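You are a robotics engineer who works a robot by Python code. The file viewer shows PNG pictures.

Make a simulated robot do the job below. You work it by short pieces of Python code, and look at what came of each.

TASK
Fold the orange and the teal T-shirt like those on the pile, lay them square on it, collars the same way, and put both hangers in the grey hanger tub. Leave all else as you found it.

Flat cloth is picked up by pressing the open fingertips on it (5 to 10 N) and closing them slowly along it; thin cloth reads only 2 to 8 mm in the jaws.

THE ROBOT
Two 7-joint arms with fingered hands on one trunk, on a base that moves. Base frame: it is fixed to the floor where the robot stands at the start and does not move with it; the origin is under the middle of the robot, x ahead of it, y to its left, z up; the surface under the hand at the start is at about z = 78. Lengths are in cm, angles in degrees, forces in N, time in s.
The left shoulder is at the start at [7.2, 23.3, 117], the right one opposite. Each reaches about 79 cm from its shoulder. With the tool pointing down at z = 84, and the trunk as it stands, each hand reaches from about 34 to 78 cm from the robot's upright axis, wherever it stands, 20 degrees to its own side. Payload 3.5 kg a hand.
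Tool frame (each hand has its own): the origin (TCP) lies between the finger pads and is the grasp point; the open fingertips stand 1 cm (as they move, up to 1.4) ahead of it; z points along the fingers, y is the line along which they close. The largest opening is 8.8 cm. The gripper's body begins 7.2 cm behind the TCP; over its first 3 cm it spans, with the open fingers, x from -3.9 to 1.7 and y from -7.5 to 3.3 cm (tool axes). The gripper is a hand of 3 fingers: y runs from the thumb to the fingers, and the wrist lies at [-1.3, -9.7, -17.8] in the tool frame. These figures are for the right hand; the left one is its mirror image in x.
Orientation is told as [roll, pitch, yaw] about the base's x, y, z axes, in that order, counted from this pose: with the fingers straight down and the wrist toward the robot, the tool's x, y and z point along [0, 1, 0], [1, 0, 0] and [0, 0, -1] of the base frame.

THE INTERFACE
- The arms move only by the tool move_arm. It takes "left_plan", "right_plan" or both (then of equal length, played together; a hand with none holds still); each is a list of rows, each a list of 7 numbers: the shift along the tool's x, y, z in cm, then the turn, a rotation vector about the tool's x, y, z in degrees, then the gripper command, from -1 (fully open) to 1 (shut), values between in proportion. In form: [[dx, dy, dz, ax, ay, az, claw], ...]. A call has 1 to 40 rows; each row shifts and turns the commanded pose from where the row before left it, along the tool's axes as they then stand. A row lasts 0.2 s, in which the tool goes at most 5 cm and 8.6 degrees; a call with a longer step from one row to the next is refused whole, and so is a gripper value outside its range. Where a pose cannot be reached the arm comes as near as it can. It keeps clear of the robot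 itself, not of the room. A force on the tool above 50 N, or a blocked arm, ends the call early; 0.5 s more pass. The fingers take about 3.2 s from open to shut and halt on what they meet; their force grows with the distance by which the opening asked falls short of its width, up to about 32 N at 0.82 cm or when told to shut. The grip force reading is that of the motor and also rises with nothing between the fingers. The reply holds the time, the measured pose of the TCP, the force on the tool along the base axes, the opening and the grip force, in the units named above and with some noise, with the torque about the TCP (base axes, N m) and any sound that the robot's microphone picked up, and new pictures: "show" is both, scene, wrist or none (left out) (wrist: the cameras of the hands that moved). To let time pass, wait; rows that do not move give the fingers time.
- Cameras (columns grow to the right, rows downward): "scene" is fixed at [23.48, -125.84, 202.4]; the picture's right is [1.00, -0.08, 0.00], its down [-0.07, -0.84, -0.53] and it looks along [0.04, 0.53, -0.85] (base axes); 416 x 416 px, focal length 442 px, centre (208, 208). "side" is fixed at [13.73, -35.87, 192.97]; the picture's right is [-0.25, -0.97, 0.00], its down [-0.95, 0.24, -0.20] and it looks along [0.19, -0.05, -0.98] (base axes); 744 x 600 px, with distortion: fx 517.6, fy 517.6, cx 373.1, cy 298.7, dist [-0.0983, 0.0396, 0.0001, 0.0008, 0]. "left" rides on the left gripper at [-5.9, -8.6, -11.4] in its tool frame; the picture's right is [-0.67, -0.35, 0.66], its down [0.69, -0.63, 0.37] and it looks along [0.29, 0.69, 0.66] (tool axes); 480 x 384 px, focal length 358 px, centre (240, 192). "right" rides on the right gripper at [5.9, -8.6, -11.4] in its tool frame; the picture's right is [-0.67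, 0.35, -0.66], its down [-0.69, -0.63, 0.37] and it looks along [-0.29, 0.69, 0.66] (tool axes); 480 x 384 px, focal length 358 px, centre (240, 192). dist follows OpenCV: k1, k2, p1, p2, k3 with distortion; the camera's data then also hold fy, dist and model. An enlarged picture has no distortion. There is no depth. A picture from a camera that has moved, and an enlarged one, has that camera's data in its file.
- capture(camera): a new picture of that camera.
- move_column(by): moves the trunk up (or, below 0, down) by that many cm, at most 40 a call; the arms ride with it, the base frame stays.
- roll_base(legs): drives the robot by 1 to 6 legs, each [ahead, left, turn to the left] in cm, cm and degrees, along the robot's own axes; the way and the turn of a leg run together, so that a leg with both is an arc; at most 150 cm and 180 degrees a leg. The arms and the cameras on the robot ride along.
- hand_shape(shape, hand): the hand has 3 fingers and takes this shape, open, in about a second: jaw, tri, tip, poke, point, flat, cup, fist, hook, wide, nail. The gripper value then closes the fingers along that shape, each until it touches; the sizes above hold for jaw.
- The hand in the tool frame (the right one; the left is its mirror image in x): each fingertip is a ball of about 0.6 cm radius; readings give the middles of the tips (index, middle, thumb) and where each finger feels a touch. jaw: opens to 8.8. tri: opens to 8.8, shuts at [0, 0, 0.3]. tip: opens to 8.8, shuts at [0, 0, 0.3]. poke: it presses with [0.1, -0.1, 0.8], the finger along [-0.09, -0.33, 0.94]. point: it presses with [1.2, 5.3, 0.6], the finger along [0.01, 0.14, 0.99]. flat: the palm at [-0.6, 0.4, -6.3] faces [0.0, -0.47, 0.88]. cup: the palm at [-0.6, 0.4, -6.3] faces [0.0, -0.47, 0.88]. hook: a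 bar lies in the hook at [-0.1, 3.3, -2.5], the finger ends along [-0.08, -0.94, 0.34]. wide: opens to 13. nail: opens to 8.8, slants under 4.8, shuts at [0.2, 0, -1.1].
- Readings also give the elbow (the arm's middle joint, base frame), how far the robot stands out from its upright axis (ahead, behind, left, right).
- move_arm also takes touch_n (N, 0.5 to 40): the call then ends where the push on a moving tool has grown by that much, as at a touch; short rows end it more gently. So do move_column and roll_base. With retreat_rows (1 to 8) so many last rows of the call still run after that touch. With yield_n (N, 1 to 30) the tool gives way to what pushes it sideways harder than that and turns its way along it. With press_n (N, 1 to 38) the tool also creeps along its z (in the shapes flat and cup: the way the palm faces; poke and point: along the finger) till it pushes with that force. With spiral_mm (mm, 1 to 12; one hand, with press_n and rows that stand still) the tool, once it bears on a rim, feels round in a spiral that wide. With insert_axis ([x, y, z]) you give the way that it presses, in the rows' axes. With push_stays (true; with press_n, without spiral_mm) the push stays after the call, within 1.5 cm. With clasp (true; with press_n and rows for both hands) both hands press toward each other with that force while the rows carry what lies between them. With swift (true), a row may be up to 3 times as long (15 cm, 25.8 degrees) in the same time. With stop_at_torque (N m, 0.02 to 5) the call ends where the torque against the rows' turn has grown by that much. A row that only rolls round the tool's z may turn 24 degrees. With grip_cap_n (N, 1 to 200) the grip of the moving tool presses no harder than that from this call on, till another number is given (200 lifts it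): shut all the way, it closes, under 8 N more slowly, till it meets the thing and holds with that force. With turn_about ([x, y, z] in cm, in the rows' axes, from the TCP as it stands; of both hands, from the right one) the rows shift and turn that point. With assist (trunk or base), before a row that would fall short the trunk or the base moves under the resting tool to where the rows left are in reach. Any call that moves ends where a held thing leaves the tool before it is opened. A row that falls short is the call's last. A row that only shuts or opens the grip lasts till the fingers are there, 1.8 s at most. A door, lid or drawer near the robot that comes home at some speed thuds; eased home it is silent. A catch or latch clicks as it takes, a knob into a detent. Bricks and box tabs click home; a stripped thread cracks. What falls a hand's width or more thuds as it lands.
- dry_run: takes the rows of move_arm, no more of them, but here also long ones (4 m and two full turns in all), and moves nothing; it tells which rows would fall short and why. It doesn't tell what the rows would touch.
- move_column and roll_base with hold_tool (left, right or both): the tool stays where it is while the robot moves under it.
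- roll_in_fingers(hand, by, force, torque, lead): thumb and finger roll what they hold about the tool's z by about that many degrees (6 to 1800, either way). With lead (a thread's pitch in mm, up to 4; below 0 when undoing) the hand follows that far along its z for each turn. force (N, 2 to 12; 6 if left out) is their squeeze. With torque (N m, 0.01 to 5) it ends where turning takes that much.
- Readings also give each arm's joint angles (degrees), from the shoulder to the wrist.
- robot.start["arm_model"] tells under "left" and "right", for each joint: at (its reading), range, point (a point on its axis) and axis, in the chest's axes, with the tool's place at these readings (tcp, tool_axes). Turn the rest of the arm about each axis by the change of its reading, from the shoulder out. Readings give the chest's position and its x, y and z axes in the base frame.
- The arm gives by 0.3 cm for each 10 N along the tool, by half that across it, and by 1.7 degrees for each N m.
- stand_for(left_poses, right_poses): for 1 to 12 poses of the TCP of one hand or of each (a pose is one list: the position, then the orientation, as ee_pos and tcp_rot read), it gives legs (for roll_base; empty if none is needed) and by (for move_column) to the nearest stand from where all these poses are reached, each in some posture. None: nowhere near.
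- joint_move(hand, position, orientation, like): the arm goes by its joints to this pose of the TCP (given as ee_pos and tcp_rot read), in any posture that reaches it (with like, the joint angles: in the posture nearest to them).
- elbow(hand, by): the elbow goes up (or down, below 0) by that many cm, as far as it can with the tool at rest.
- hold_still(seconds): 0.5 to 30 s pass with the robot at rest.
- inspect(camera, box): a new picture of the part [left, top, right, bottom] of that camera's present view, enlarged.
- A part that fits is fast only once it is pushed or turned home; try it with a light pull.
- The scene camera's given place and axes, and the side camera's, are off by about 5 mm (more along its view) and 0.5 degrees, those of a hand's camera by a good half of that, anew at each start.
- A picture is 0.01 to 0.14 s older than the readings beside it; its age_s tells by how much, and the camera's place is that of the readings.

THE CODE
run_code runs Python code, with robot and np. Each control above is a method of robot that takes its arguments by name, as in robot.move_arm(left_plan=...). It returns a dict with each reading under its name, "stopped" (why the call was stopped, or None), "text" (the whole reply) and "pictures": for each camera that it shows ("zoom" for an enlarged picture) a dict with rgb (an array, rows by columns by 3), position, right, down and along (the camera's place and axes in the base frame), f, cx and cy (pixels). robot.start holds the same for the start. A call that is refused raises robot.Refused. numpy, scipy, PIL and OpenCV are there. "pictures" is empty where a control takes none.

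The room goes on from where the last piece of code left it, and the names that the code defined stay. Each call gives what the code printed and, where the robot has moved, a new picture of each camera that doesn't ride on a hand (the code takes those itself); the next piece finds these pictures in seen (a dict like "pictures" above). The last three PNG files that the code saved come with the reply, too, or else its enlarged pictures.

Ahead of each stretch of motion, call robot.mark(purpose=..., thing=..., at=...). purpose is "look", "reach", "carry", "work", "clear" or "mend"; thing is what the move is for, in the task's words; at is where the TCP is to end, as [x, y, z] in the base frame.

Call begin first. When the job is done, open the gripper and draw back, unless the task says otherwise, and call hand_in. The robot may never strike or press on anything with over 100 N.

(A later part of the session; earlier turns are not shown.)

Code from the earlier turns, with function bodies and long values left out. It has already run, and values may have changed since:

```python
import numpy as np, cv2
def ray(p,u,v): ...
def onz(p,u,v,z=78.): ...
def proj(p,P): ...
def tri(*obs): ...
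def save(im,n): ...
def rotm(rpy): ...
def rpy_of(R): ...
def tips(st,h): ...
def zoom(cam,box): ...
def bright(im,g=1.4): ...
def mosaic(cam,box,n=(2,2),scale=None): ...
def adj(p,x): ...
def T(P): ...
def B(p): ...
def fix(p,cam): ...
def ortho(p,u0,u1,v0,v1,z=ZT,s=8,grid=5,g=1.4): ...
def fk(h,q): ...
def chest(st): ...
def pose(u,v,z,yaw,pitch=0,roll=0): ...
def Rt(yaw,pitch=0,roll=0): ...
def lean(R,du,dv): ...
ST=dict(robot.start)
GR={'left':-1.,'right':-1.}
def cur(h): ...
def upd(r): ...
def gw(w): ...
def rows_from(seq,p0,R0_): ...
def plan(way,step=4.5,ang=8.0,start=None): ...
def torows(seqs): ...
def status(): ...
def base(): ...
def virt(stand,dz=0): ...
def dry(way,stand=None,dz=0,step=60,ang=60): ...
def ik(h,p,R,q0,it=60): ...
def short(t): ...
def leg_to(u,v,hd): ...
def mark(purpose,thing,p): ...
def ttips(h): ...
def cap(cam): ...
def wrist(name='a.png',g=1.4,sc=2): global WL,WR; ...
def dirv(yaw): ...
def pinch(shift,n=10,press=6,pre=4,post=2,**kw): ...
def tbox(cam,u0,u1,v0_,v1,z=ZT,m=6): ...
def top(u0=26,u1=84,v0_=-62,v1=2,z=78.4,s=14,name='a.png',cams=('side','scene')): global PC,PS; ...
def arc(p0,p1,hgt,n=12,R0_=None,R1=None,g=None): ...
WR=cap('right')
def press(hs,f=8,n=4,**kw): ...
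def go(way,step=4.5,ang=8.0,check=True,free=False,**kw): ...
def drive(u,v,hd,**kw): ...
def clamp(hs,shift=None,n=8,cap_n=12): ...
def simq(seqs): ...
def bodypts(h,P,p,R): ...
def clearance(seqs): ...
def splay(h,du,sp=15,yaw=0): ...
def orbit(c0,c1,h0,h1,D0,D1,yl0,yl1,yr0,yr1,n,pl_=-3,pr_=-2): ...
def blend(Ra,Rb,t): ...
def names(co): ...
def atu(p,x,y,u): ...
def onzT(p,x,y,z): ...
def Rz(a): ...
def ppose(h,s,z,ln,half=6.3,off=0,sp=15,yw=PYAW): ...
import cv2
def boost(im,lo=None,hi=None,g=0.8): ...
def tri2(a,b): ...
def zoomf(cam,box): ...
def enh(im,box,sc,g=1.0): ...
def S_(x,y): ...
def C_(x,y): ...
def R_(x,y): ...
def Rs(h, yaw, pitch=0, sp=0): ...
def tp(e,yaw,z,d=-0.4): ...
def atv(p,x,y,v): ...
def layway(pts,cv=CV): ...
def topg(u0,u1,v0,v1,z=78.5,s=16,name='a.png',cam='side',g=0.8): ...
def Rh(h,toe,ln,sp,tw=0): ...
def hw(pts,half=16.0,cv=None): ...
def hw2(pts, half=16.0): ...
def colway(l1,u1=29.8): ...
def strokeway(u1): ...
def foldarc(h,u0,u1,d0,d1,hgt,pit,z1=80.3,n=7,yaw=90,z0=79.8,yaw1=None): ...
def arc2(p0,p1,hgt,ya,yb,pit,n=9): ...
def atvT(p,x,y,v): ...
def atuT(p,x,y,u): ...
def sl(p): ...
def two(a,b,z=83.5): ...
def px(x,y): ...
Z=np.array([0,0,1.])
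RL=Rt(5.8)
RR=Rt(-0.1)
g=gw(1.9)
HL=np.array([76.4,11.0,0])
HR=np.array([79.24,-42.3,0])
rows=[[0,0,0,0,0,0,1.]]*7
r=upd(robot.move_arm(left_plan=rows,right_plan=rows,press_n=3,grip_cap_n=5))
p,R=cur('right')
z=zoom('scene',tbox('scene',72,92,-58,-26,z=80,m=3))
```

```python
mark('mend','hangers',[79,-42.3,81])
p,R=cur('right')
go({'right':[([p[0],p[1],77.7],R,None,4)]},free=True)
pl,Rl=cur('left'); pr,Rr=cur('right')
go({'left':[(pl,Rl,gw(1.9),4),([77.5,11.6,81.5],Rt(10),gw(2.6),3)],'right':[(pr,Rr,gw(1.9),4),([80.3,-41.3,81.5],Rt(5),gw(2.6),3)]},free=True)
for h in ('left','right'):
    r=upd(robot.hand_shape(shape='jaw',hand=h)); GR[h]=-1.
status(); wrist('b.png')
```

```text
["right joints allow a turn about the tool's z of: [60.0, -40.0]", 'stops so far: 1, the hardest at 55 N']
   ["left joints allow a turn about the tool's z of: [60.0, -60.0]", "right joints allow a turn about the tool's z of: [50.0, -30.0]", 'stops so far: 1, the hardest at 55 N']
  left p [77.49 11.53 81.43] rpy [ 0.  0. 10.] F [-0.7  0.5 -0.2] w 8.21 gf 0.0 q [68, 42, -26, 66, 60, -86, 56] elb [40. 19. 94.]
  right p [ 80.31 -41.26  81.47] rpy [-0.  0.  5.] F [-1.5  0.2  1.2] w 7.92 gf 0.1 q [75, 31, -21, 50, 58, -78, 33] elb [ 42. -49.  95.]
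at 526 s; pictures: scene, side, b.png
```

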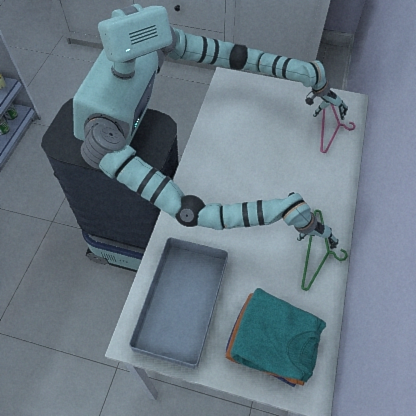

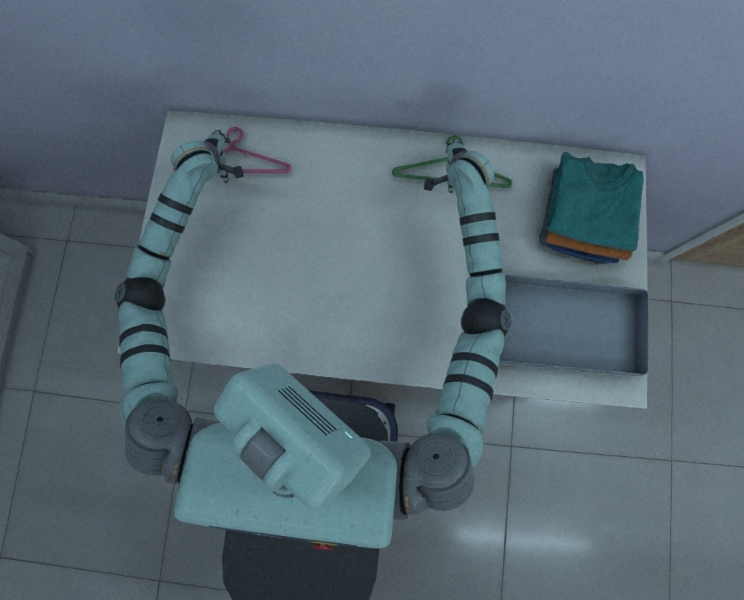

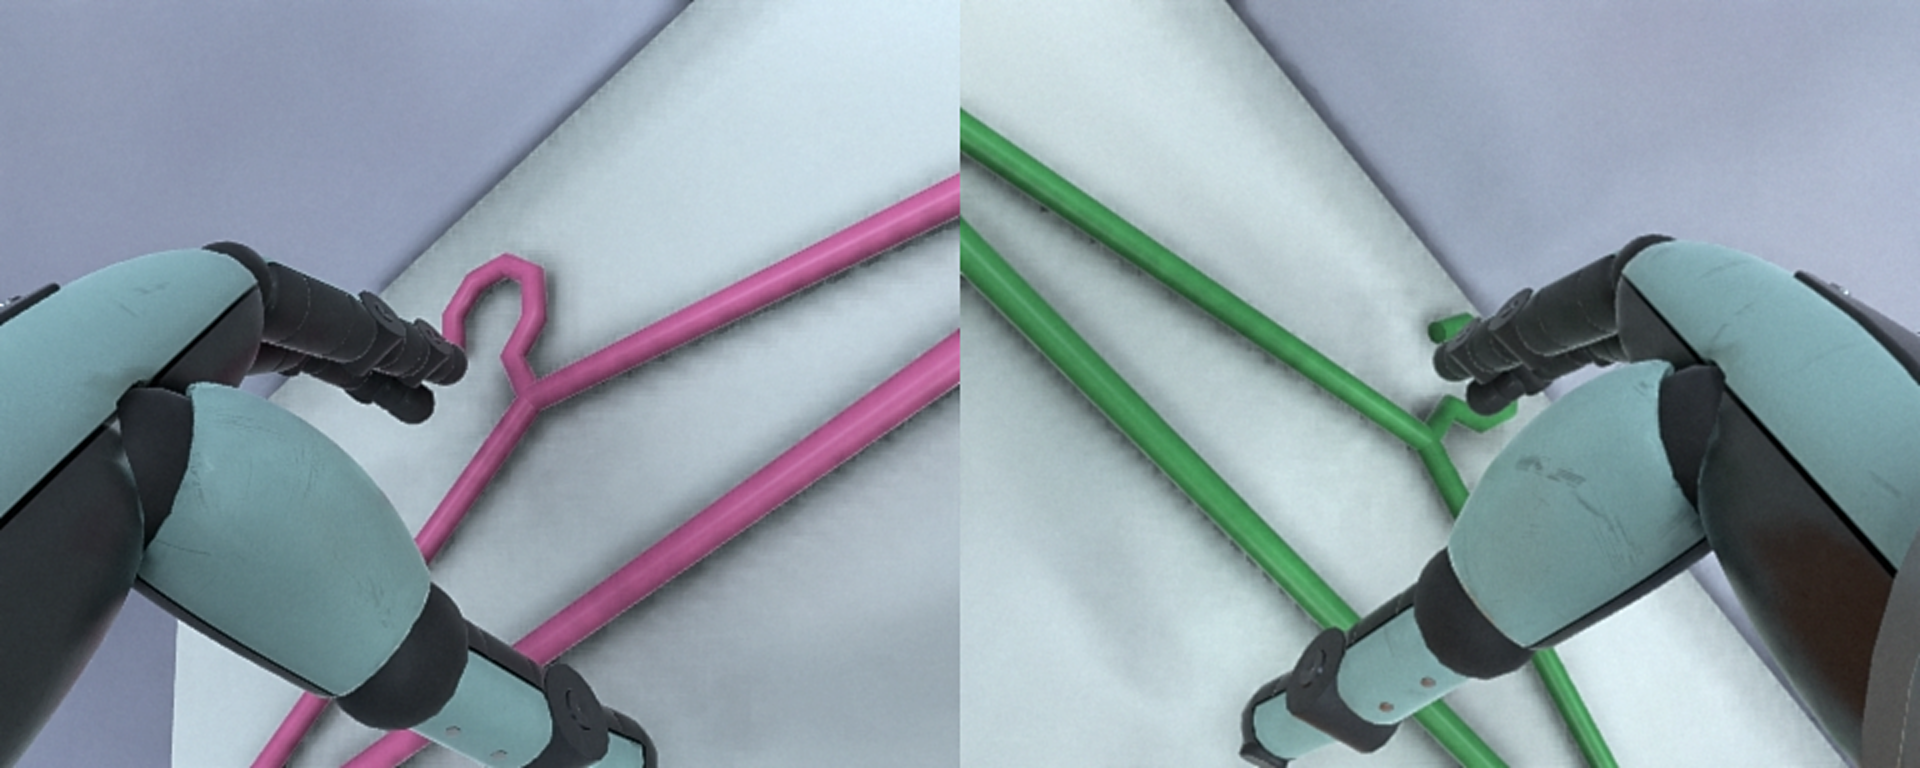

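```python
HG={}
for n,p,xy,nk,sh in [('left',WL,[(560,632),(900,400),(400,742)],(528,398),(440,535)),('right',WR,[(1300-960,585),(1000-960,282),(1465-960,752)],(1432-960,441),(1200-960,290))]:
    P=np.array([onzT(p,x/2,y/2,78.48) for x,y in xy]); k,c=np.polyfit(P[:,1],P[:,0],1); yaw=-np.degrees(np.arctan(k))
    N=onzT(p,nk[0]/2,nk[1]/2,78.48); S=onzT(p,sh[0]/2,sh[1]/2,78.48)
    ax=Rz(yaw); d=(N-P[0])@ax[:,0]; O=N-d*ax[:,0]; O[2]=0
    print(n,'yaw %.1f'%yaw,'neck',N.round(2),'height %.2f'%d,'bar mid',O.round(2),'shoulder pt rel',(ax.T@(S-O)).round(2))
    HG[n]=(O,yaw)
def hpose(h,z,dv=0):
    O,yaw=HG[h]; sx=0.22 if h=='right' else -0.22
    return O+Rz(yaw)@np.array([2.62,1.65+sx*0.6+dv,0])+Z*z, Rt(yaw+11)
way={h:[hpose(h,80.6)+(gw(7.6),),hpose(h,79.1)+(gw(7.6),)] for h in('left','right')}
print(way['left'][0][0],way['right'][0][0]); print(short(dry(way))); clearance(plan(way))
```

```text
left yaw 4.4 neck [82.3  11.63 78.48] height 6.19 bar mid [76.13 11.15  0.  ] shoulder pt rel [ 4.39  4.31 78.48]
right yaw -0.6 neck [ 84.96 -41.87  78.48] height 6.07 bar mid [ 78.9  -41.81   0.  ] shoulder pt rel [ 3.54  7.17 78.48]
[78.62 12.87 80.6 ] [ 81.53 -40.05  80.6 ]
every row is in reach
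arm gap min 36.3 at row 1/2; lowest link z 83.8; ik err 0.00 0.00 end q [ 69.  39. -27.  57.  54. -81.  58.] [ 79.  28. -22.  36.  60. -68.  18.]
at 528 s; pictures: scene, side
```

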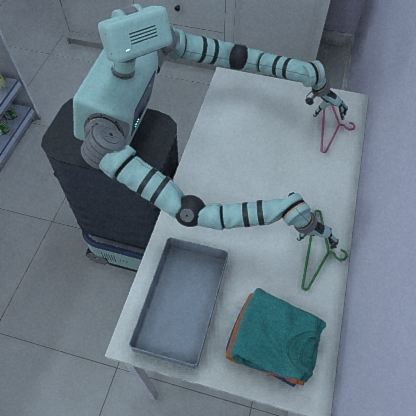

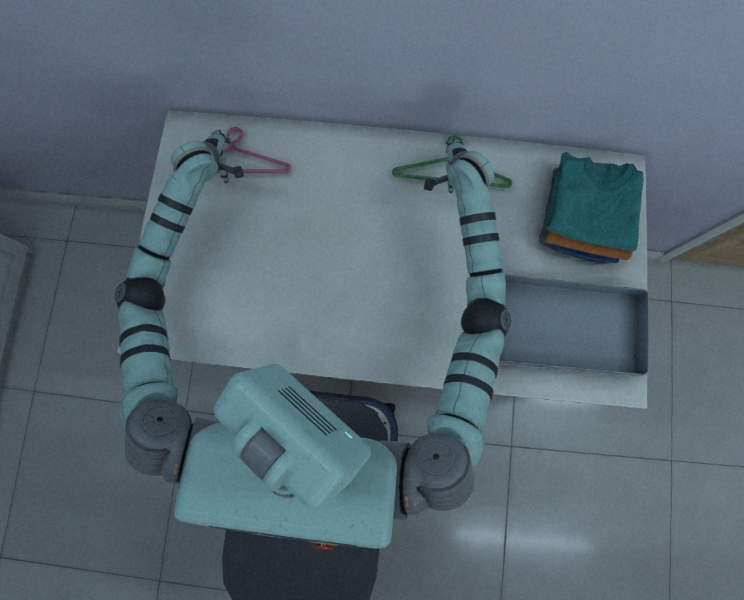

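```python
def hpose(h,z,dv=0):
    O,yaw=HG[h]; sx=0.22 if h=='right' else -0.22
    return O+Rz(yaw)@np.array([2.62,1.6+sx*0.6+dv,0])+Z*z, Rt(yaw+11,-1)
way={h:[hpose(h,80.9)+(gw(7.7),3),hpose(h,79.9)+(gw(7.7),2)] for h in('left','right')}
mark('reach','hangers',way['left'][-1][0])
go(way); status()
for h in HG:
    O,yaw=HG[h]; print(h,((ttips(h)-O)@Rz(yaw)).round(2).tolist())
wrist('b.png')
```

```text
["left joints allow a turn about the tool's z of: [60.0, -50.0]", "right joints allow a turn about the tool's z of: [50.0, -20.0]", 'stops so far: 1, the hardest at 55 N']
  left p [78.68 12.84 79.83] rpy [-0. -1. 16.] F [0.3 0.6 1.9] w 7.96 gf 4.9 q [68, 40, -27, 60, 54, -82, 60] elb [41. 18. 94.]
  right p [ 81.61 -40.08  79.92] rpy [-0. -1. 11.] F [-1.2  2.4  0.4] w 7.92 gf 4.9 q [77, 29, -21, 42, 60, -70, 21] elb [ 43. -47.  96.]
left [[6.88, 1.81, 79.35], [6.91, 3.23, 79.71], [-1.0, 0.59, 79.34]]
right [[6.53, 3.04, 79.51], [7.21, 1.66, 79.69], [-1.07, 0.99, 79.48]]
at 530 s; pictures: scene, side, b.png
```

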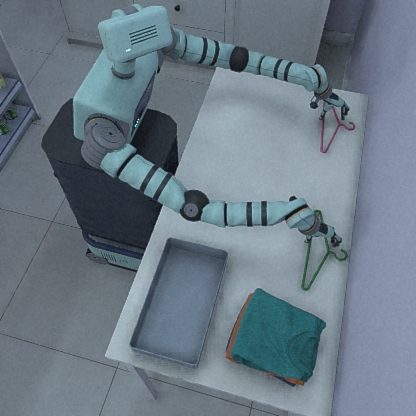

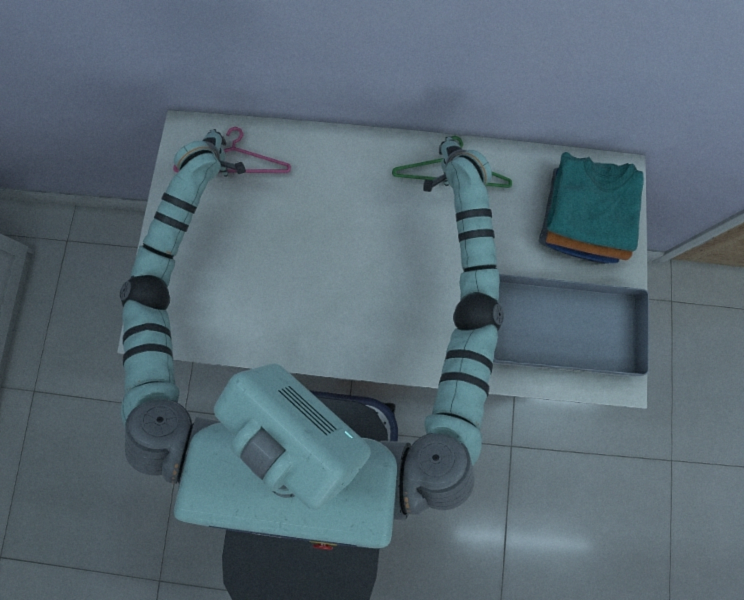

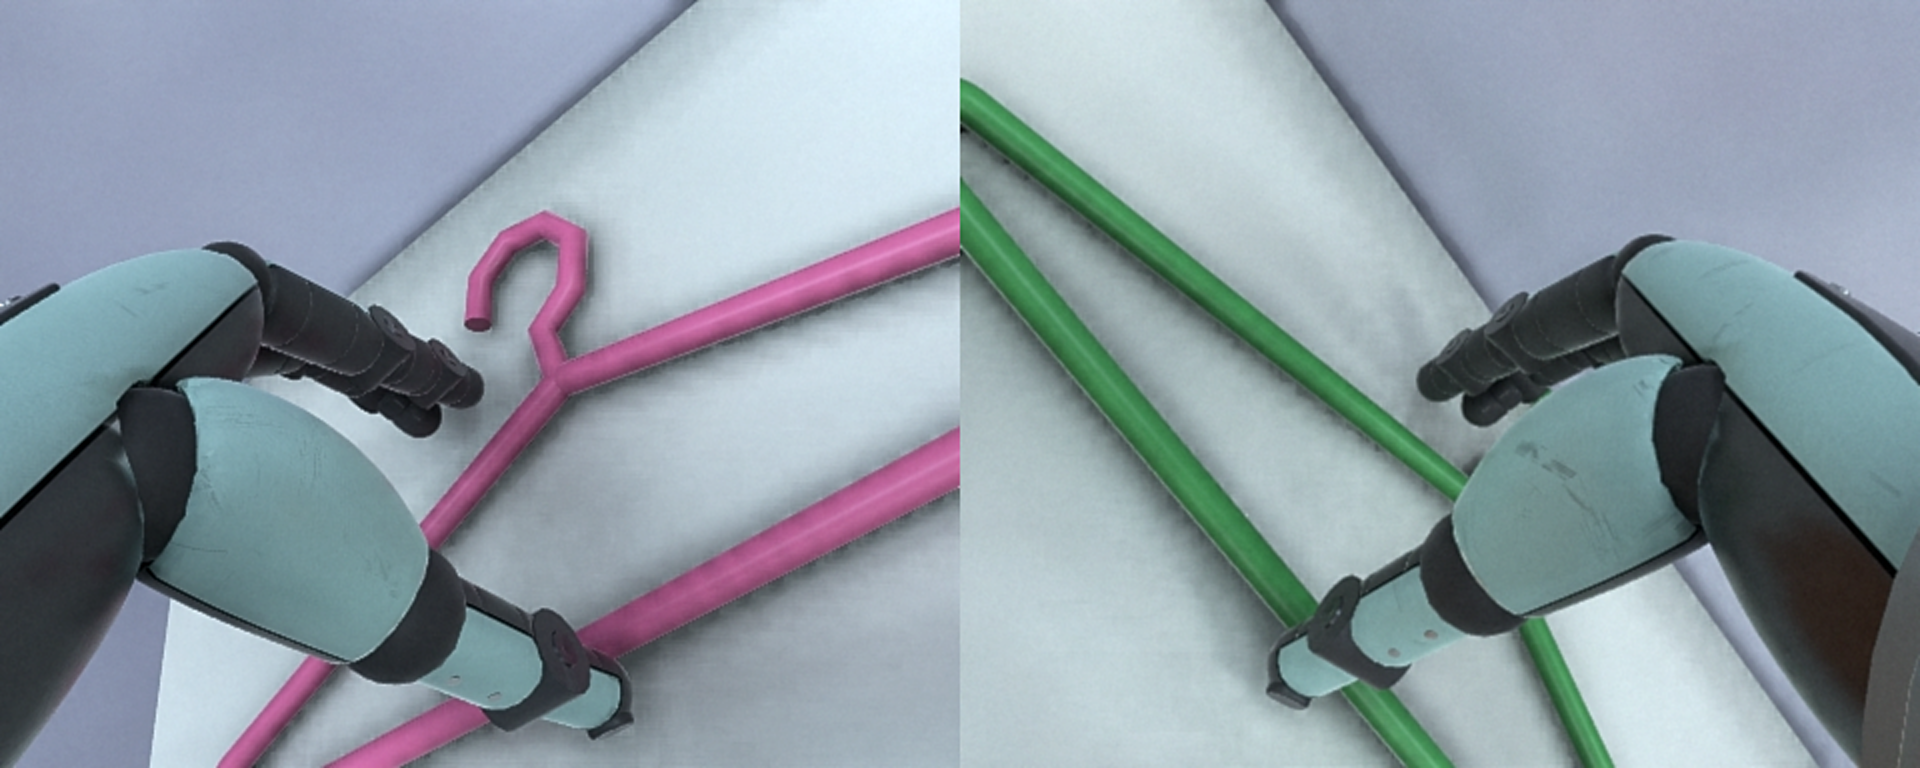

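```python
print('\n'.join(l for l in ST['text'].split('\n') if any(k in l for k in ('grip','finger','touch','shape')))); print(GR)
```

```text
left_grip_width: 7.96
left_gripper_force: 4.9
left_shape: jaw
left_fingertips: [[-0.49, 4.18, 0.56], [0.9, 4.49, 0.21], [-0.17, -3.78, 0.42]]
right_grip_width: 7.92
right_gripper_force: 4.9
right_shape: jaw
right_fingertips: [[0.53, 4.0, 0.49], [-0.96, 4.41, 0.32], [-0.02, -3.85, 0.37]]
{'left': -0.75, 'right': -0.75}
at 530 s; pictures: none, as the robot has not moved
```

```python
way={h:[hpose(h,79.9)+(-1.,1),hpose(h,79.8)+(-1.,3),hpose(h,79.0)+(-1.,2)] for h in('left','right')}
go(way,grip_cap_n=12,free=True); r=press(['left','right'],4.5,6); status()
print([l for l in r['text'].split('\n') if 'touch' in l or 'fingertips' in l])
for h in HG:
    O,yaw=HG[h]; print(h,((ttips(h)-O)@Rz(yaw)).round(2).tolist())
wrist('b.png')
```

```text
["left joints allow a turn about the tool's z of: [50.0, -50.0]", "right joints allow a turn about the tool's z of: [50.0, -10.0]", 'stops so far: 1, the hardest at 55 N']
  left p [78.6  12.84 78.84] rpy [ 0. -1. 16.] F [-1.2  0.9  2.7] w 8.29 gf 0.0 q [68, 40, -27, 60, 53, -80, 59] elb [40. 18. 94.]
  right p [ 81.5  -40.13  78.8 ] rpy [ 0. -1. 10.] F [-0.3  1.   4. ] w 8.21 gf 0.1 q [77, 28, -21, 40, 59, -68, 20] elb [ 43. -47.  96.]
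['left_fingertips: [[-0.45, 4.9, 0.22], [0.96, 4.95, 0.28], [-0.02, -5.02, 0.09]]', 'left_touch: [-, [0.78, 5.17, 0.98], [0.03, -4.96, 0.66]]', 'right_fingertips: [[0.54, 4.83, 0.3], [-0.9, 5.01, 0.22], [0.04, -5.0, 0.15]]', 'right_touch: [-, [-0.88, 5.34, 0.86], [0.01, -5.01, 0.72]]']
left [[7.49, 2.0, 78.73], [7.27, 3.39, 78.67], [-2.32, 0.51, 78.64]]
right [[7.23, 3.15, 78.62], [7.68, 1.77, 78.7], [-2.33, 0.79, 78.53]]
at 533 s; pictures: scene, side, b.png
```

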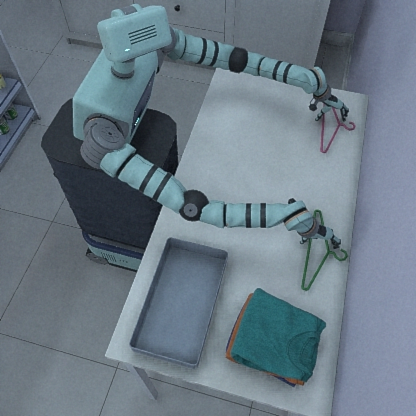

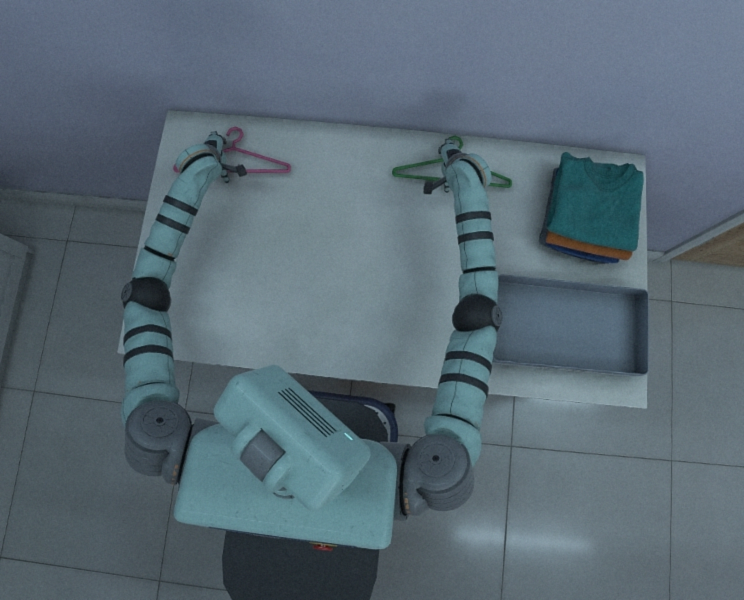

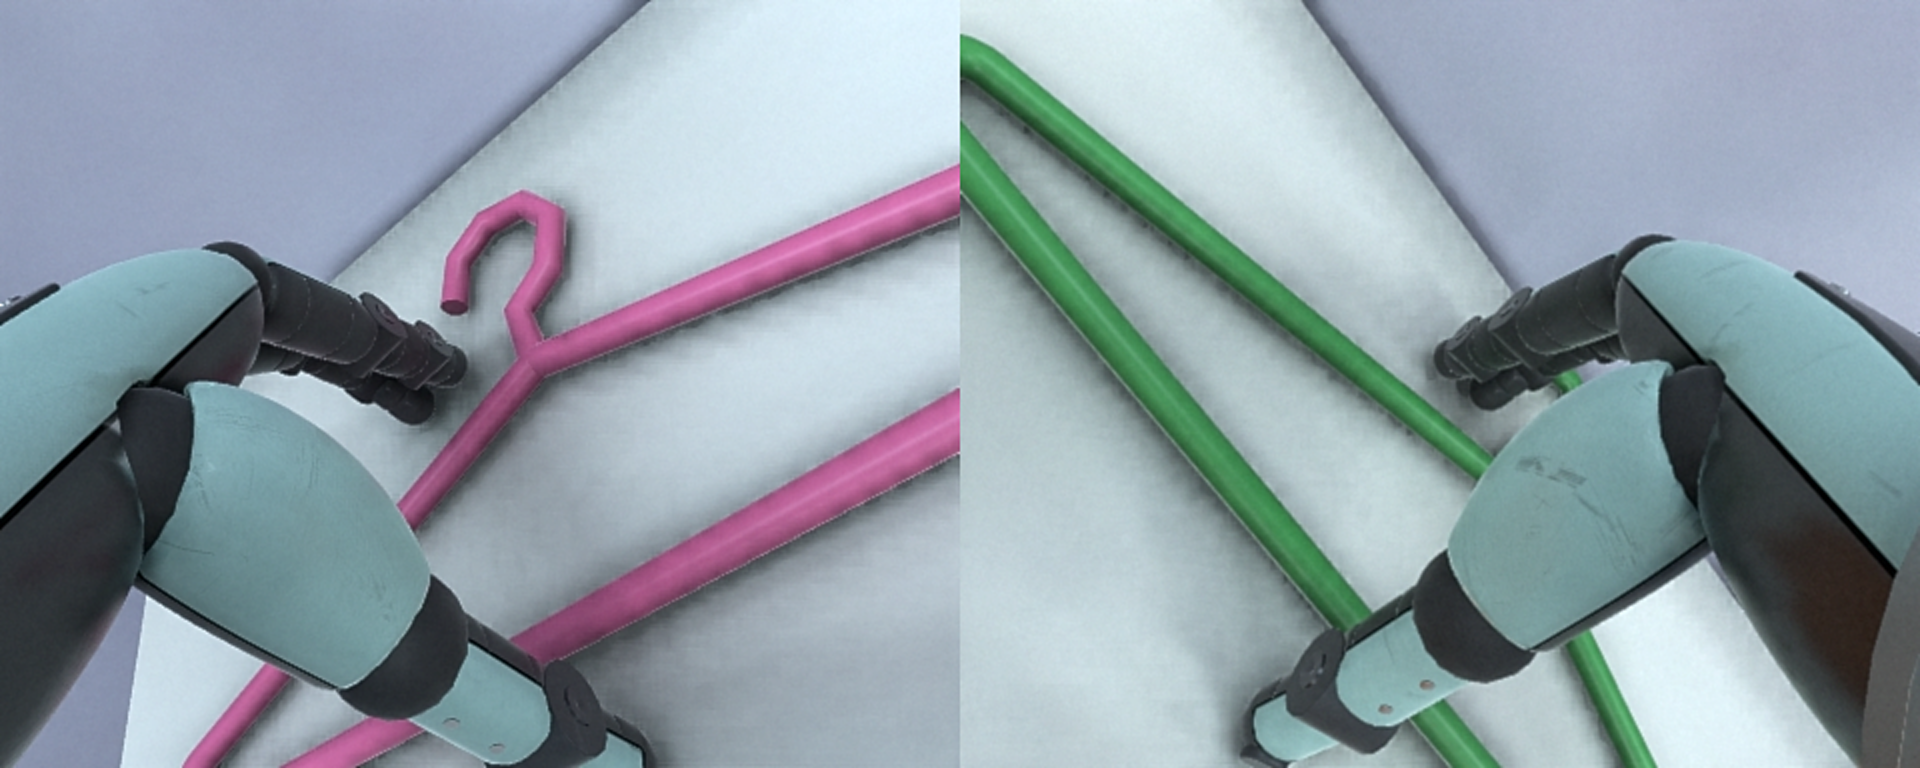

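```python
rows=[[0,0,0,0,0,0,gw(w)] for w in (8.3,7.8,7.3,6.8,6.3,5.8,5.3)]+[[0,0,0,0,0,0,1.]]*3
r=upd(robot.move_arm(left_plan=rows,right_plan=rows,press_n=4,grip_cap_n=10)); GR['left']=GR['right']=1.
status(); print([l for l in r['text'].split('\n') if 'touch' in l or 'fingertips' in l],r['stopped'])
for h in HG:
    O,yaw=HG[h]; print(h,((ttips(h)-O)@Rz(yaw)).round(2).tolist())
wrist('b.png')
```

```text
left p [78.6  12.83 78.99] rpy [ 0. -1. 15.] F [-0.1  0.2  0.5] w 7.25 gf 0.0 q [68, 39, -27, 59, 54, -81, 59] elb [41. 18. 94.]
  right p [ 81.55 -40.14  79.07] rpy [ 0. -1. 11.] F [-1.4  0.4  4.7] w 7.22 gf 10.3 q [78, 28, -21, 39, 60, -69, 19] elb [ 43. -47.  96.]
['left_fingertips: [[-0.52, 4.2, 0.32], [0.89, 4.2, 0.43], [0.03, -4.48, 0.18]]', 'right_fingertips: [[0.49, 3.68, 0.54], [-0.94, 3.81, 0.33], [-0.09, -3.38, 0.4]]', 'right_touch: [[0.33, 3.17, 0.6], [-1.04, 3.27, 0.61], [0.21, -3.7, 1.0]]'] stopped in row 3 (left hand): the held thing left the tool; the commanded pose is now the measured one
left [[6.82, 1.77, 78.73], [6.55, 3.16, 78.62], [-1.81, 0.66, 78.75]]
right [[6.16, 2.88, 78.58], [6.56, 1.5, 78.79], [-0.66, 0.95, 78.62]]
at 537 s; pictures: scene, side, b.png
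```

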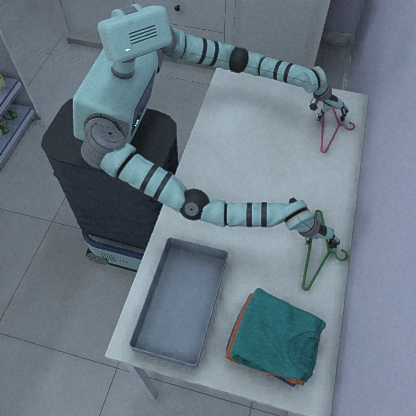

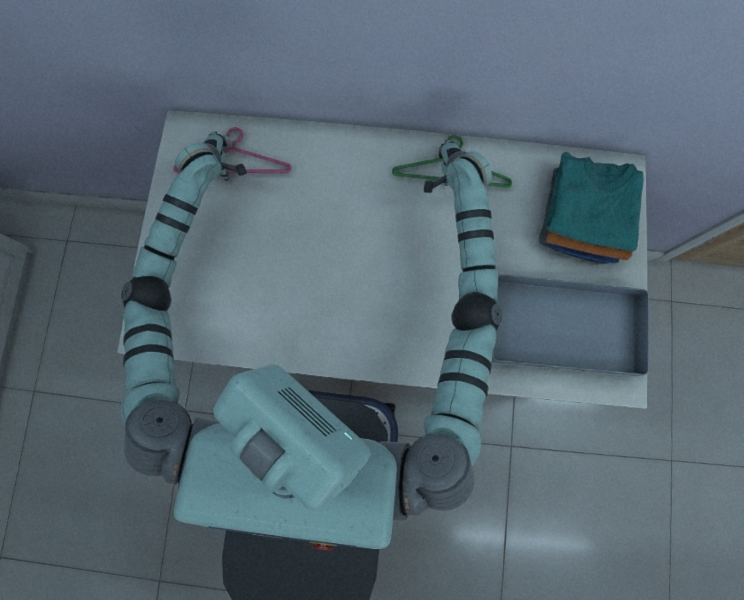

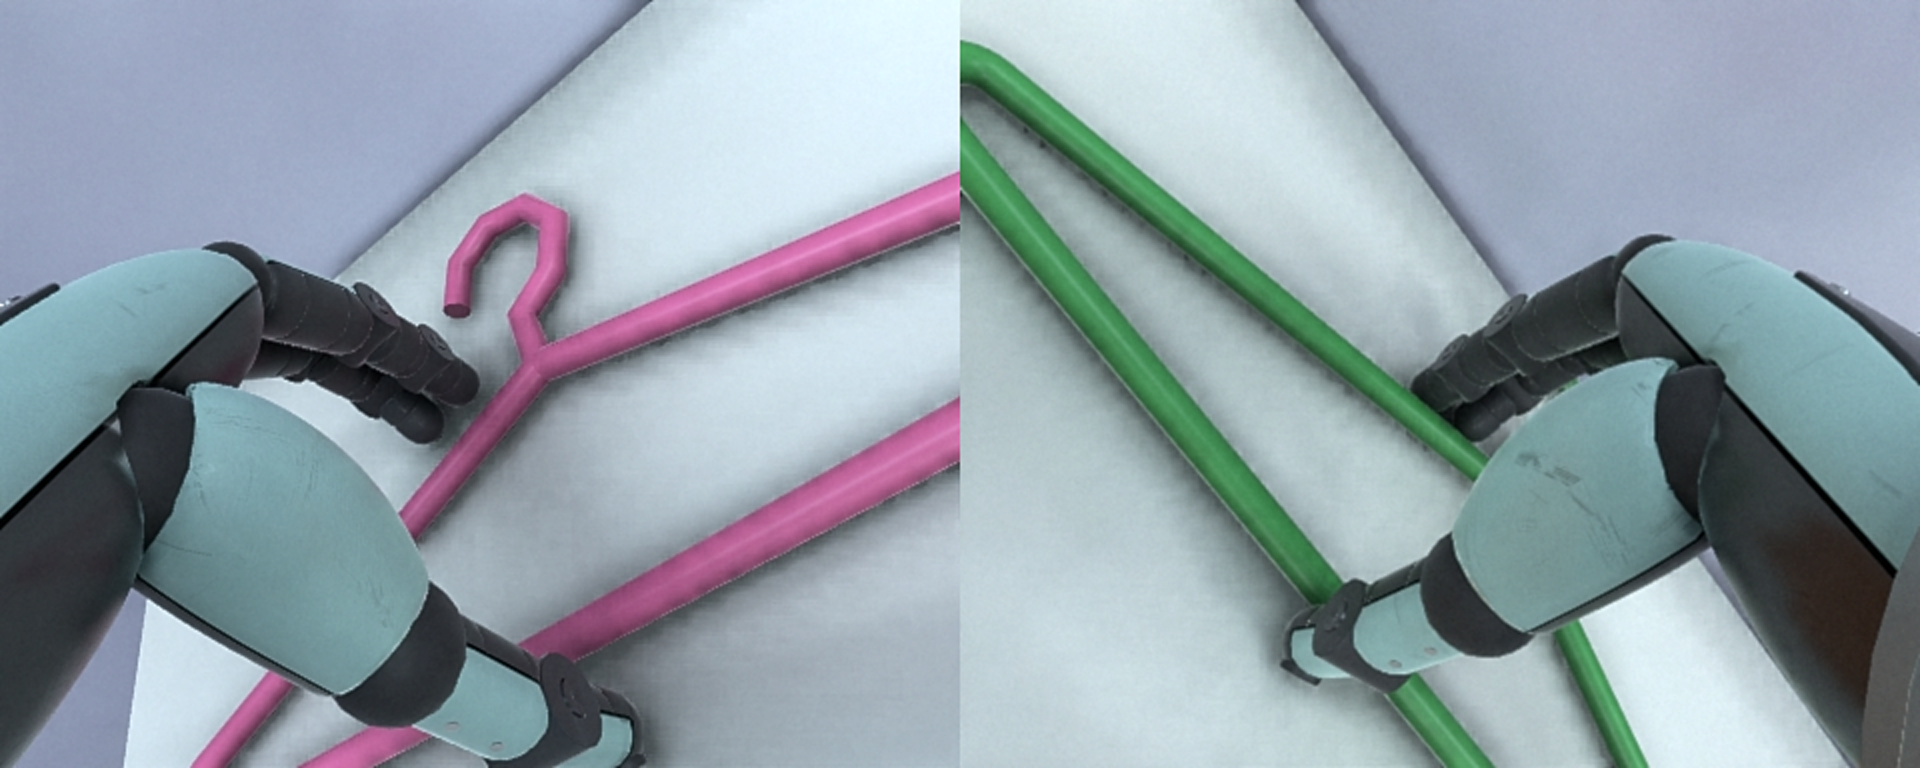

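```python
rl=[[0,0,0.06,0,0,0,gw(6.8)]]+[[0,0,0,0,0,0,1.]]*6
rr=[[0,0,0,0,0,0,1.]]*7
r=upd(robot.move_arm(left_plan=rl,right_plan=rr,grip_cap_n=10))
status(); print([l for l in r['text'].split('\n') if 'touch' in l or 'fingertips' in l],r['stopped'])
for h in HG:
    O,yaw=HG[h]; print(h,((ttips(h)-O)@Rz(yaw)).round(2).tolist())
wrist('b.png')
```

```text
left p [78.63 12.84 79.02] rpy [ 0. -1. 16.] F [0.2 1.9 3.5] w 5.74 gf 4.8 q [68, 39, -27, 59, 54, -81, 59] elb [41. 18. 94.]
  right p [ 81.57 -40.09  79.02] rpy [ 0. -1. 11.] F [0.6 0.5 3.4] w 5.85 gf 4.9 q [77, 28, -21, 40, 60, -69, 20] elb [ 43. -47.  96.]
['left_fingertips: [[-0.42, 3.42, 0.31], [0.89, 3.57, 0.29], [-0.02, -3.44, 0.34]]', 'left_touch: [[-0.6, 3.09, 0.45], [0.74, 2.96, 0.49], [-0.16, -3.13, 0.47]]', 'right_fingertips: [[0.65, 3.66, 0.33], [-0.95, 3.63, 0.28], [-0.01, -3.26, 0.29]]', 'right_touch: [[0.49, 3.12, 0.61], [-1.08, 3.24, 0.51], [-0.03, -3.19, 0.73]]'] None
left [[6.07, 1.74, 78.76], [5.96, 3.05, 78.78], [-0.74, 0.81, 78.63]]
right [[6.13, 3.08, 78.76], [6.41, 1.51, 78.8], [-0.54, 1.11, 78.67]]
at 539 s; pictures: scene, side, b.png
```

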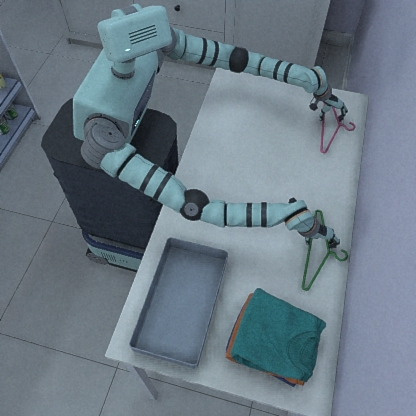

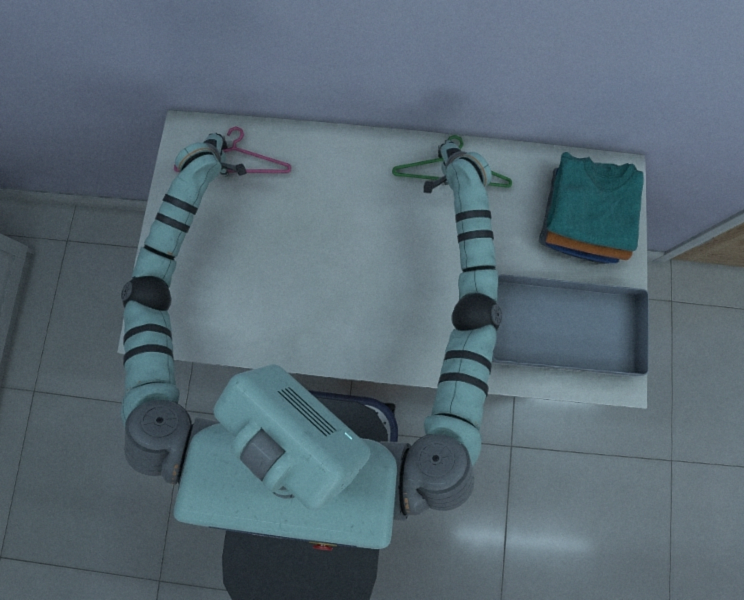

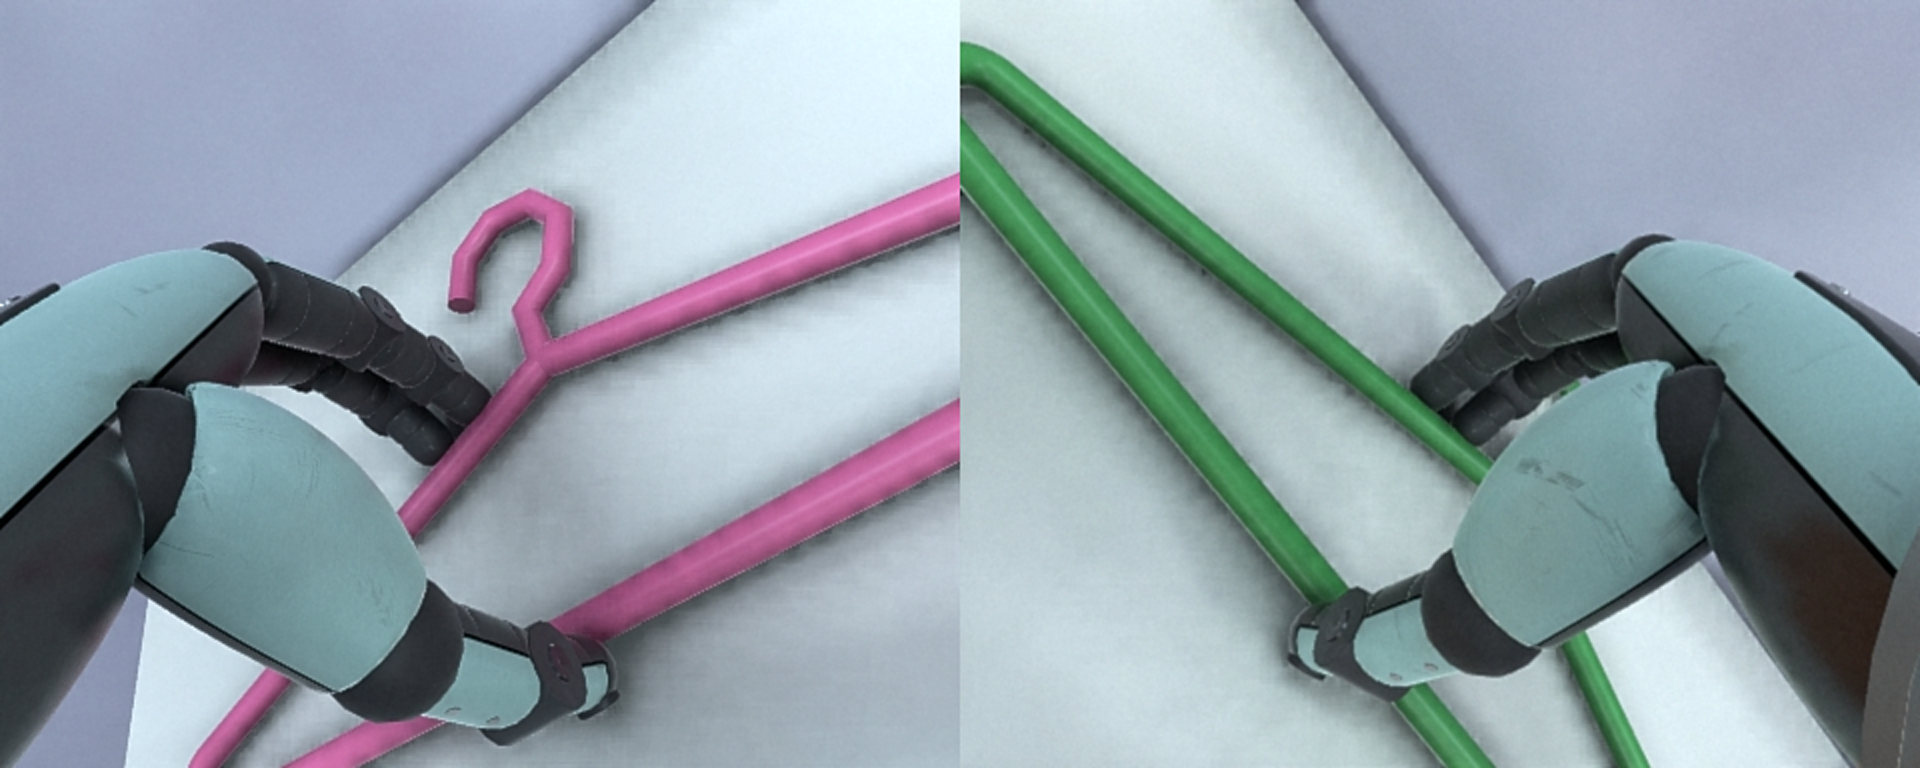

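```python
mark('carry','hangers',[44.5,-68,80])
pl,Rl=cur('left'); pr,Rr=cur('right')
try:
    go({'left':[(pl+Z*3.2,Rl,1.,5),(None,None,1.,2)],'right':[(pr+Z*3.2,Rr,1.,5),(None,None,1.,2)]})
except RuntimeError as e: print(e)
status(); print([l for l in ST['text'].split('\n') if 'touch' in l or 'fingertips' in l])
wrist('b.png')
```

```text
STOPPED stopped in row 4 (left hand): the held thing left the tool; the commanded pose is now the measured one ['stopped in row 4 (left hand): the held thing left the tool; the commanded pose is now the measured one']
stopped
  left p [78.58 12.78 81.06] rpy [ 0. -1. 16.] F [0.2 0.4 1. ] w 3.74 gf 0.1 q [69, 40, -26, 61, 55, -85, 60] elb [41. 18. 94.]
  right p [ 81.6  -40.18  80.91] rpy [ 0. -1. 10.] F [ 0.2  0.4 -0.6] w 4.07 gf 0.1 q [78, 29, -20, 42, 60, -72, 22] elb [ 43. -47.  96.]
['left_fingertips: [[-0.48, 2.37, 0.42], [0.88, 2.69, 0.33], [-0.01, -2.42, 0.32]]', 'right_fingertips: [[0.49, 2.88, 0.33], [-0.92, 2.76, 0.28], [-0.04, -2.32, 0.17]]']
at 540 s; pictures: scene, side, b.png
```

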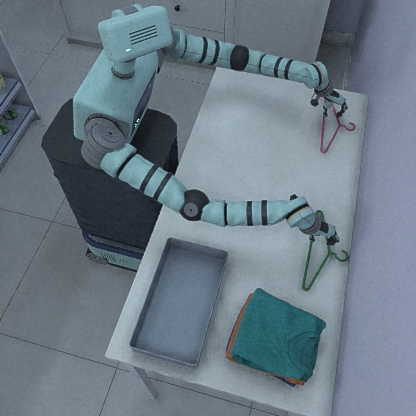

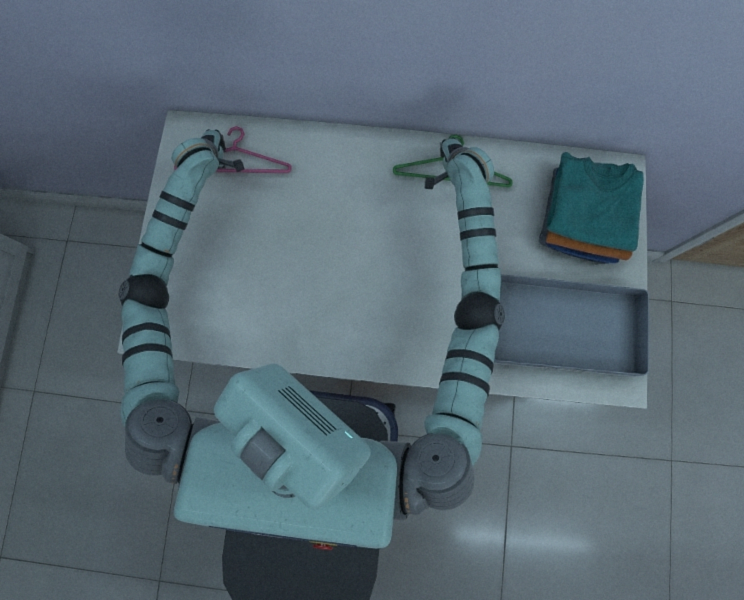

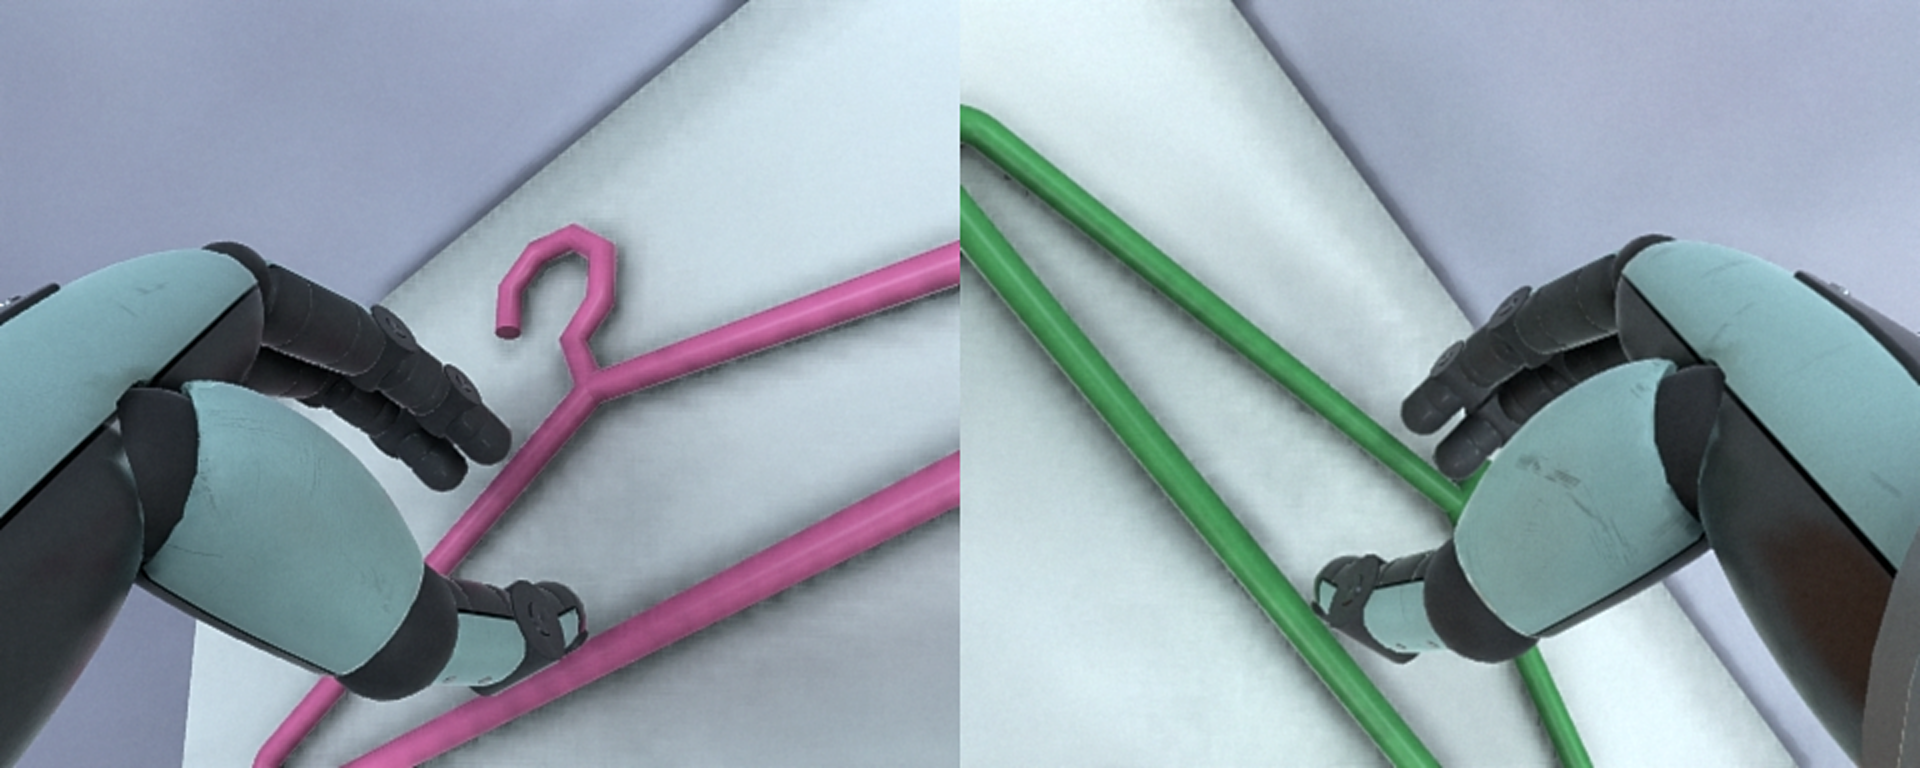

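```python
cp=np.array([-5.9,-8.6,-11.4]); cr=np.array([-0.67,-0.35,0.66]); cd=np.array([0.69,-0.63,0.37]); ca=np.array([0.29,0.69,0.66])
def onx(x,y,X):
    d=ca+cr*(x/2-240)/358+cd*(y/2-192)/358; t=(X-cp[0])/d[0]; return (cp+t*d).round(2)
print('nail index',[onx(*q,-0.3) for q in [(447,450),(410,405),(345,335)]])
print('nail thumb',[onx(*q,-0.16) for q in [(492,565),(505,665),(400,660)]])
print('jaw index (shut)',[onx(*q,-0.5) for q in [(513,483),(468,440),(395,385)]])
for n,p,xy,nk in [('left',WL,[(640,635),(900,507),(420,738)],(588,387)),('right',WR,[(1300-960,625),(1000-960,262),(1400-960,752)],(1462-960,502))]:
    P=np.array([onzT(p,x/2,y/2,78.48) for x,y in xy]); k,c=np.polyfit(P[:,1],P[:,0],1); yaw=-np.degrees(np.arctan(k))
    N=onzT(p,nk[0]/2,nk[1]/2,78.48); ax=Rz(yaw); d=(N-P[0])@ax[:,0]; O=N-d*ax[:,0]; O[2]=0
    print(n,'yaw %.1f'%yaw,'neck',N.round(2),'height %.2f'%d,'bar mid',O.round(2)); HG[n]=(O,yaw)
for sep,spl,spr,yr in [(7,20,15,10),(7,25,10,10),(7,30,5,10),(7,25,15,0),(6.5,30,10,10),(7,35,0,0)]:
    c=np.array([62,-17,0.])
    way={'left':[(c+[0,sep,82],Rz(0)@splay('left',0,spl),None)],'right':[(c+[0,0,80],Rz(yr)@splay('right',0,spr),None)]}
    print(sep,spl,spr,yr,end=' '); clearance(plan(way))
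```

```text
nail index [array([-0.3 ,  0.84, -1.73]), array([-0.3 ,  1.92, -2.36]), array([-0.3 ,  3.52, -3.66])]
nail thumb [array([-0.16, -1.95, -1.72]), array([-0.16, -4.  , -2.55]), array([-0.16, -4.18, -4.77])]
jaw index (shut) [array([-0.5 ,  0.34, -0.1 ]), array([-0.5 ,  1.23, -1.09]), array([-0.5 ,  2.05, -2.92])]
left yaw 3.6 neck [82.4  11.36 78.48] height 6.21 bar mid [76.2  10.97  0.  ]
right yaw -1.4 neck [ 85.29 -41.94  78.48] height 6.03 bar mid [ 79.26 -41.79   0.  ]
7 20 15 10 arm gap min 0.3 at row 7/7; lowest link z 78.6; ik err 0.00 0.01 end q [  52.   32.  -27.  109.   62. -100.   89.] [  56.   16.  -28.   98.   55. -101.   76.]
7 25 10 10 arm gap min 0.5 at row 7/7; lowest link z 79.1; ik err 0.00 0.01 end q [ 50.  32. -25. 109.  62. -94.  87.] [  57.   15.  -30.   97.   54. -106.   77.]
7 30 5 10 arm gap min 0.8 at row 7/7; lowest link z 78.9; ik err 0.00 0.01 end q [ 48.  33. -23. 109.  63. -89.  84.] [  59.   14.  -32.   96.   52. -110.   78.]
7 25 15 0 arm gap min -0.0 at row 7/7; lowest link z 78.1; ik err 0.00 0.01 end q [ 50.  32. -25. 109.  62. -94.  87.] [  55.   13.  -29.   99.   49. -107.   87.]
6.5 30 10 10 arm gap min 1.1 at row 7/7; lowest link z 78.9; ik err 0.00 0.01 end q [ 48.  32. -24. 109.  62. -89.  85.] [  57.   15.  -30.   97.   54. -106.   77.]
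7 35 0 0 arm gap min -0.1 at row 7/7; lowest link z 78.2; ik err 0.00 0.01 end q [ 45.  32. -21. 109.  63. -84.  82.] [  60.    9.  -33.   94.   48. -121.   89.]
at 540 s; pictures: none, as the robot has not moved
```

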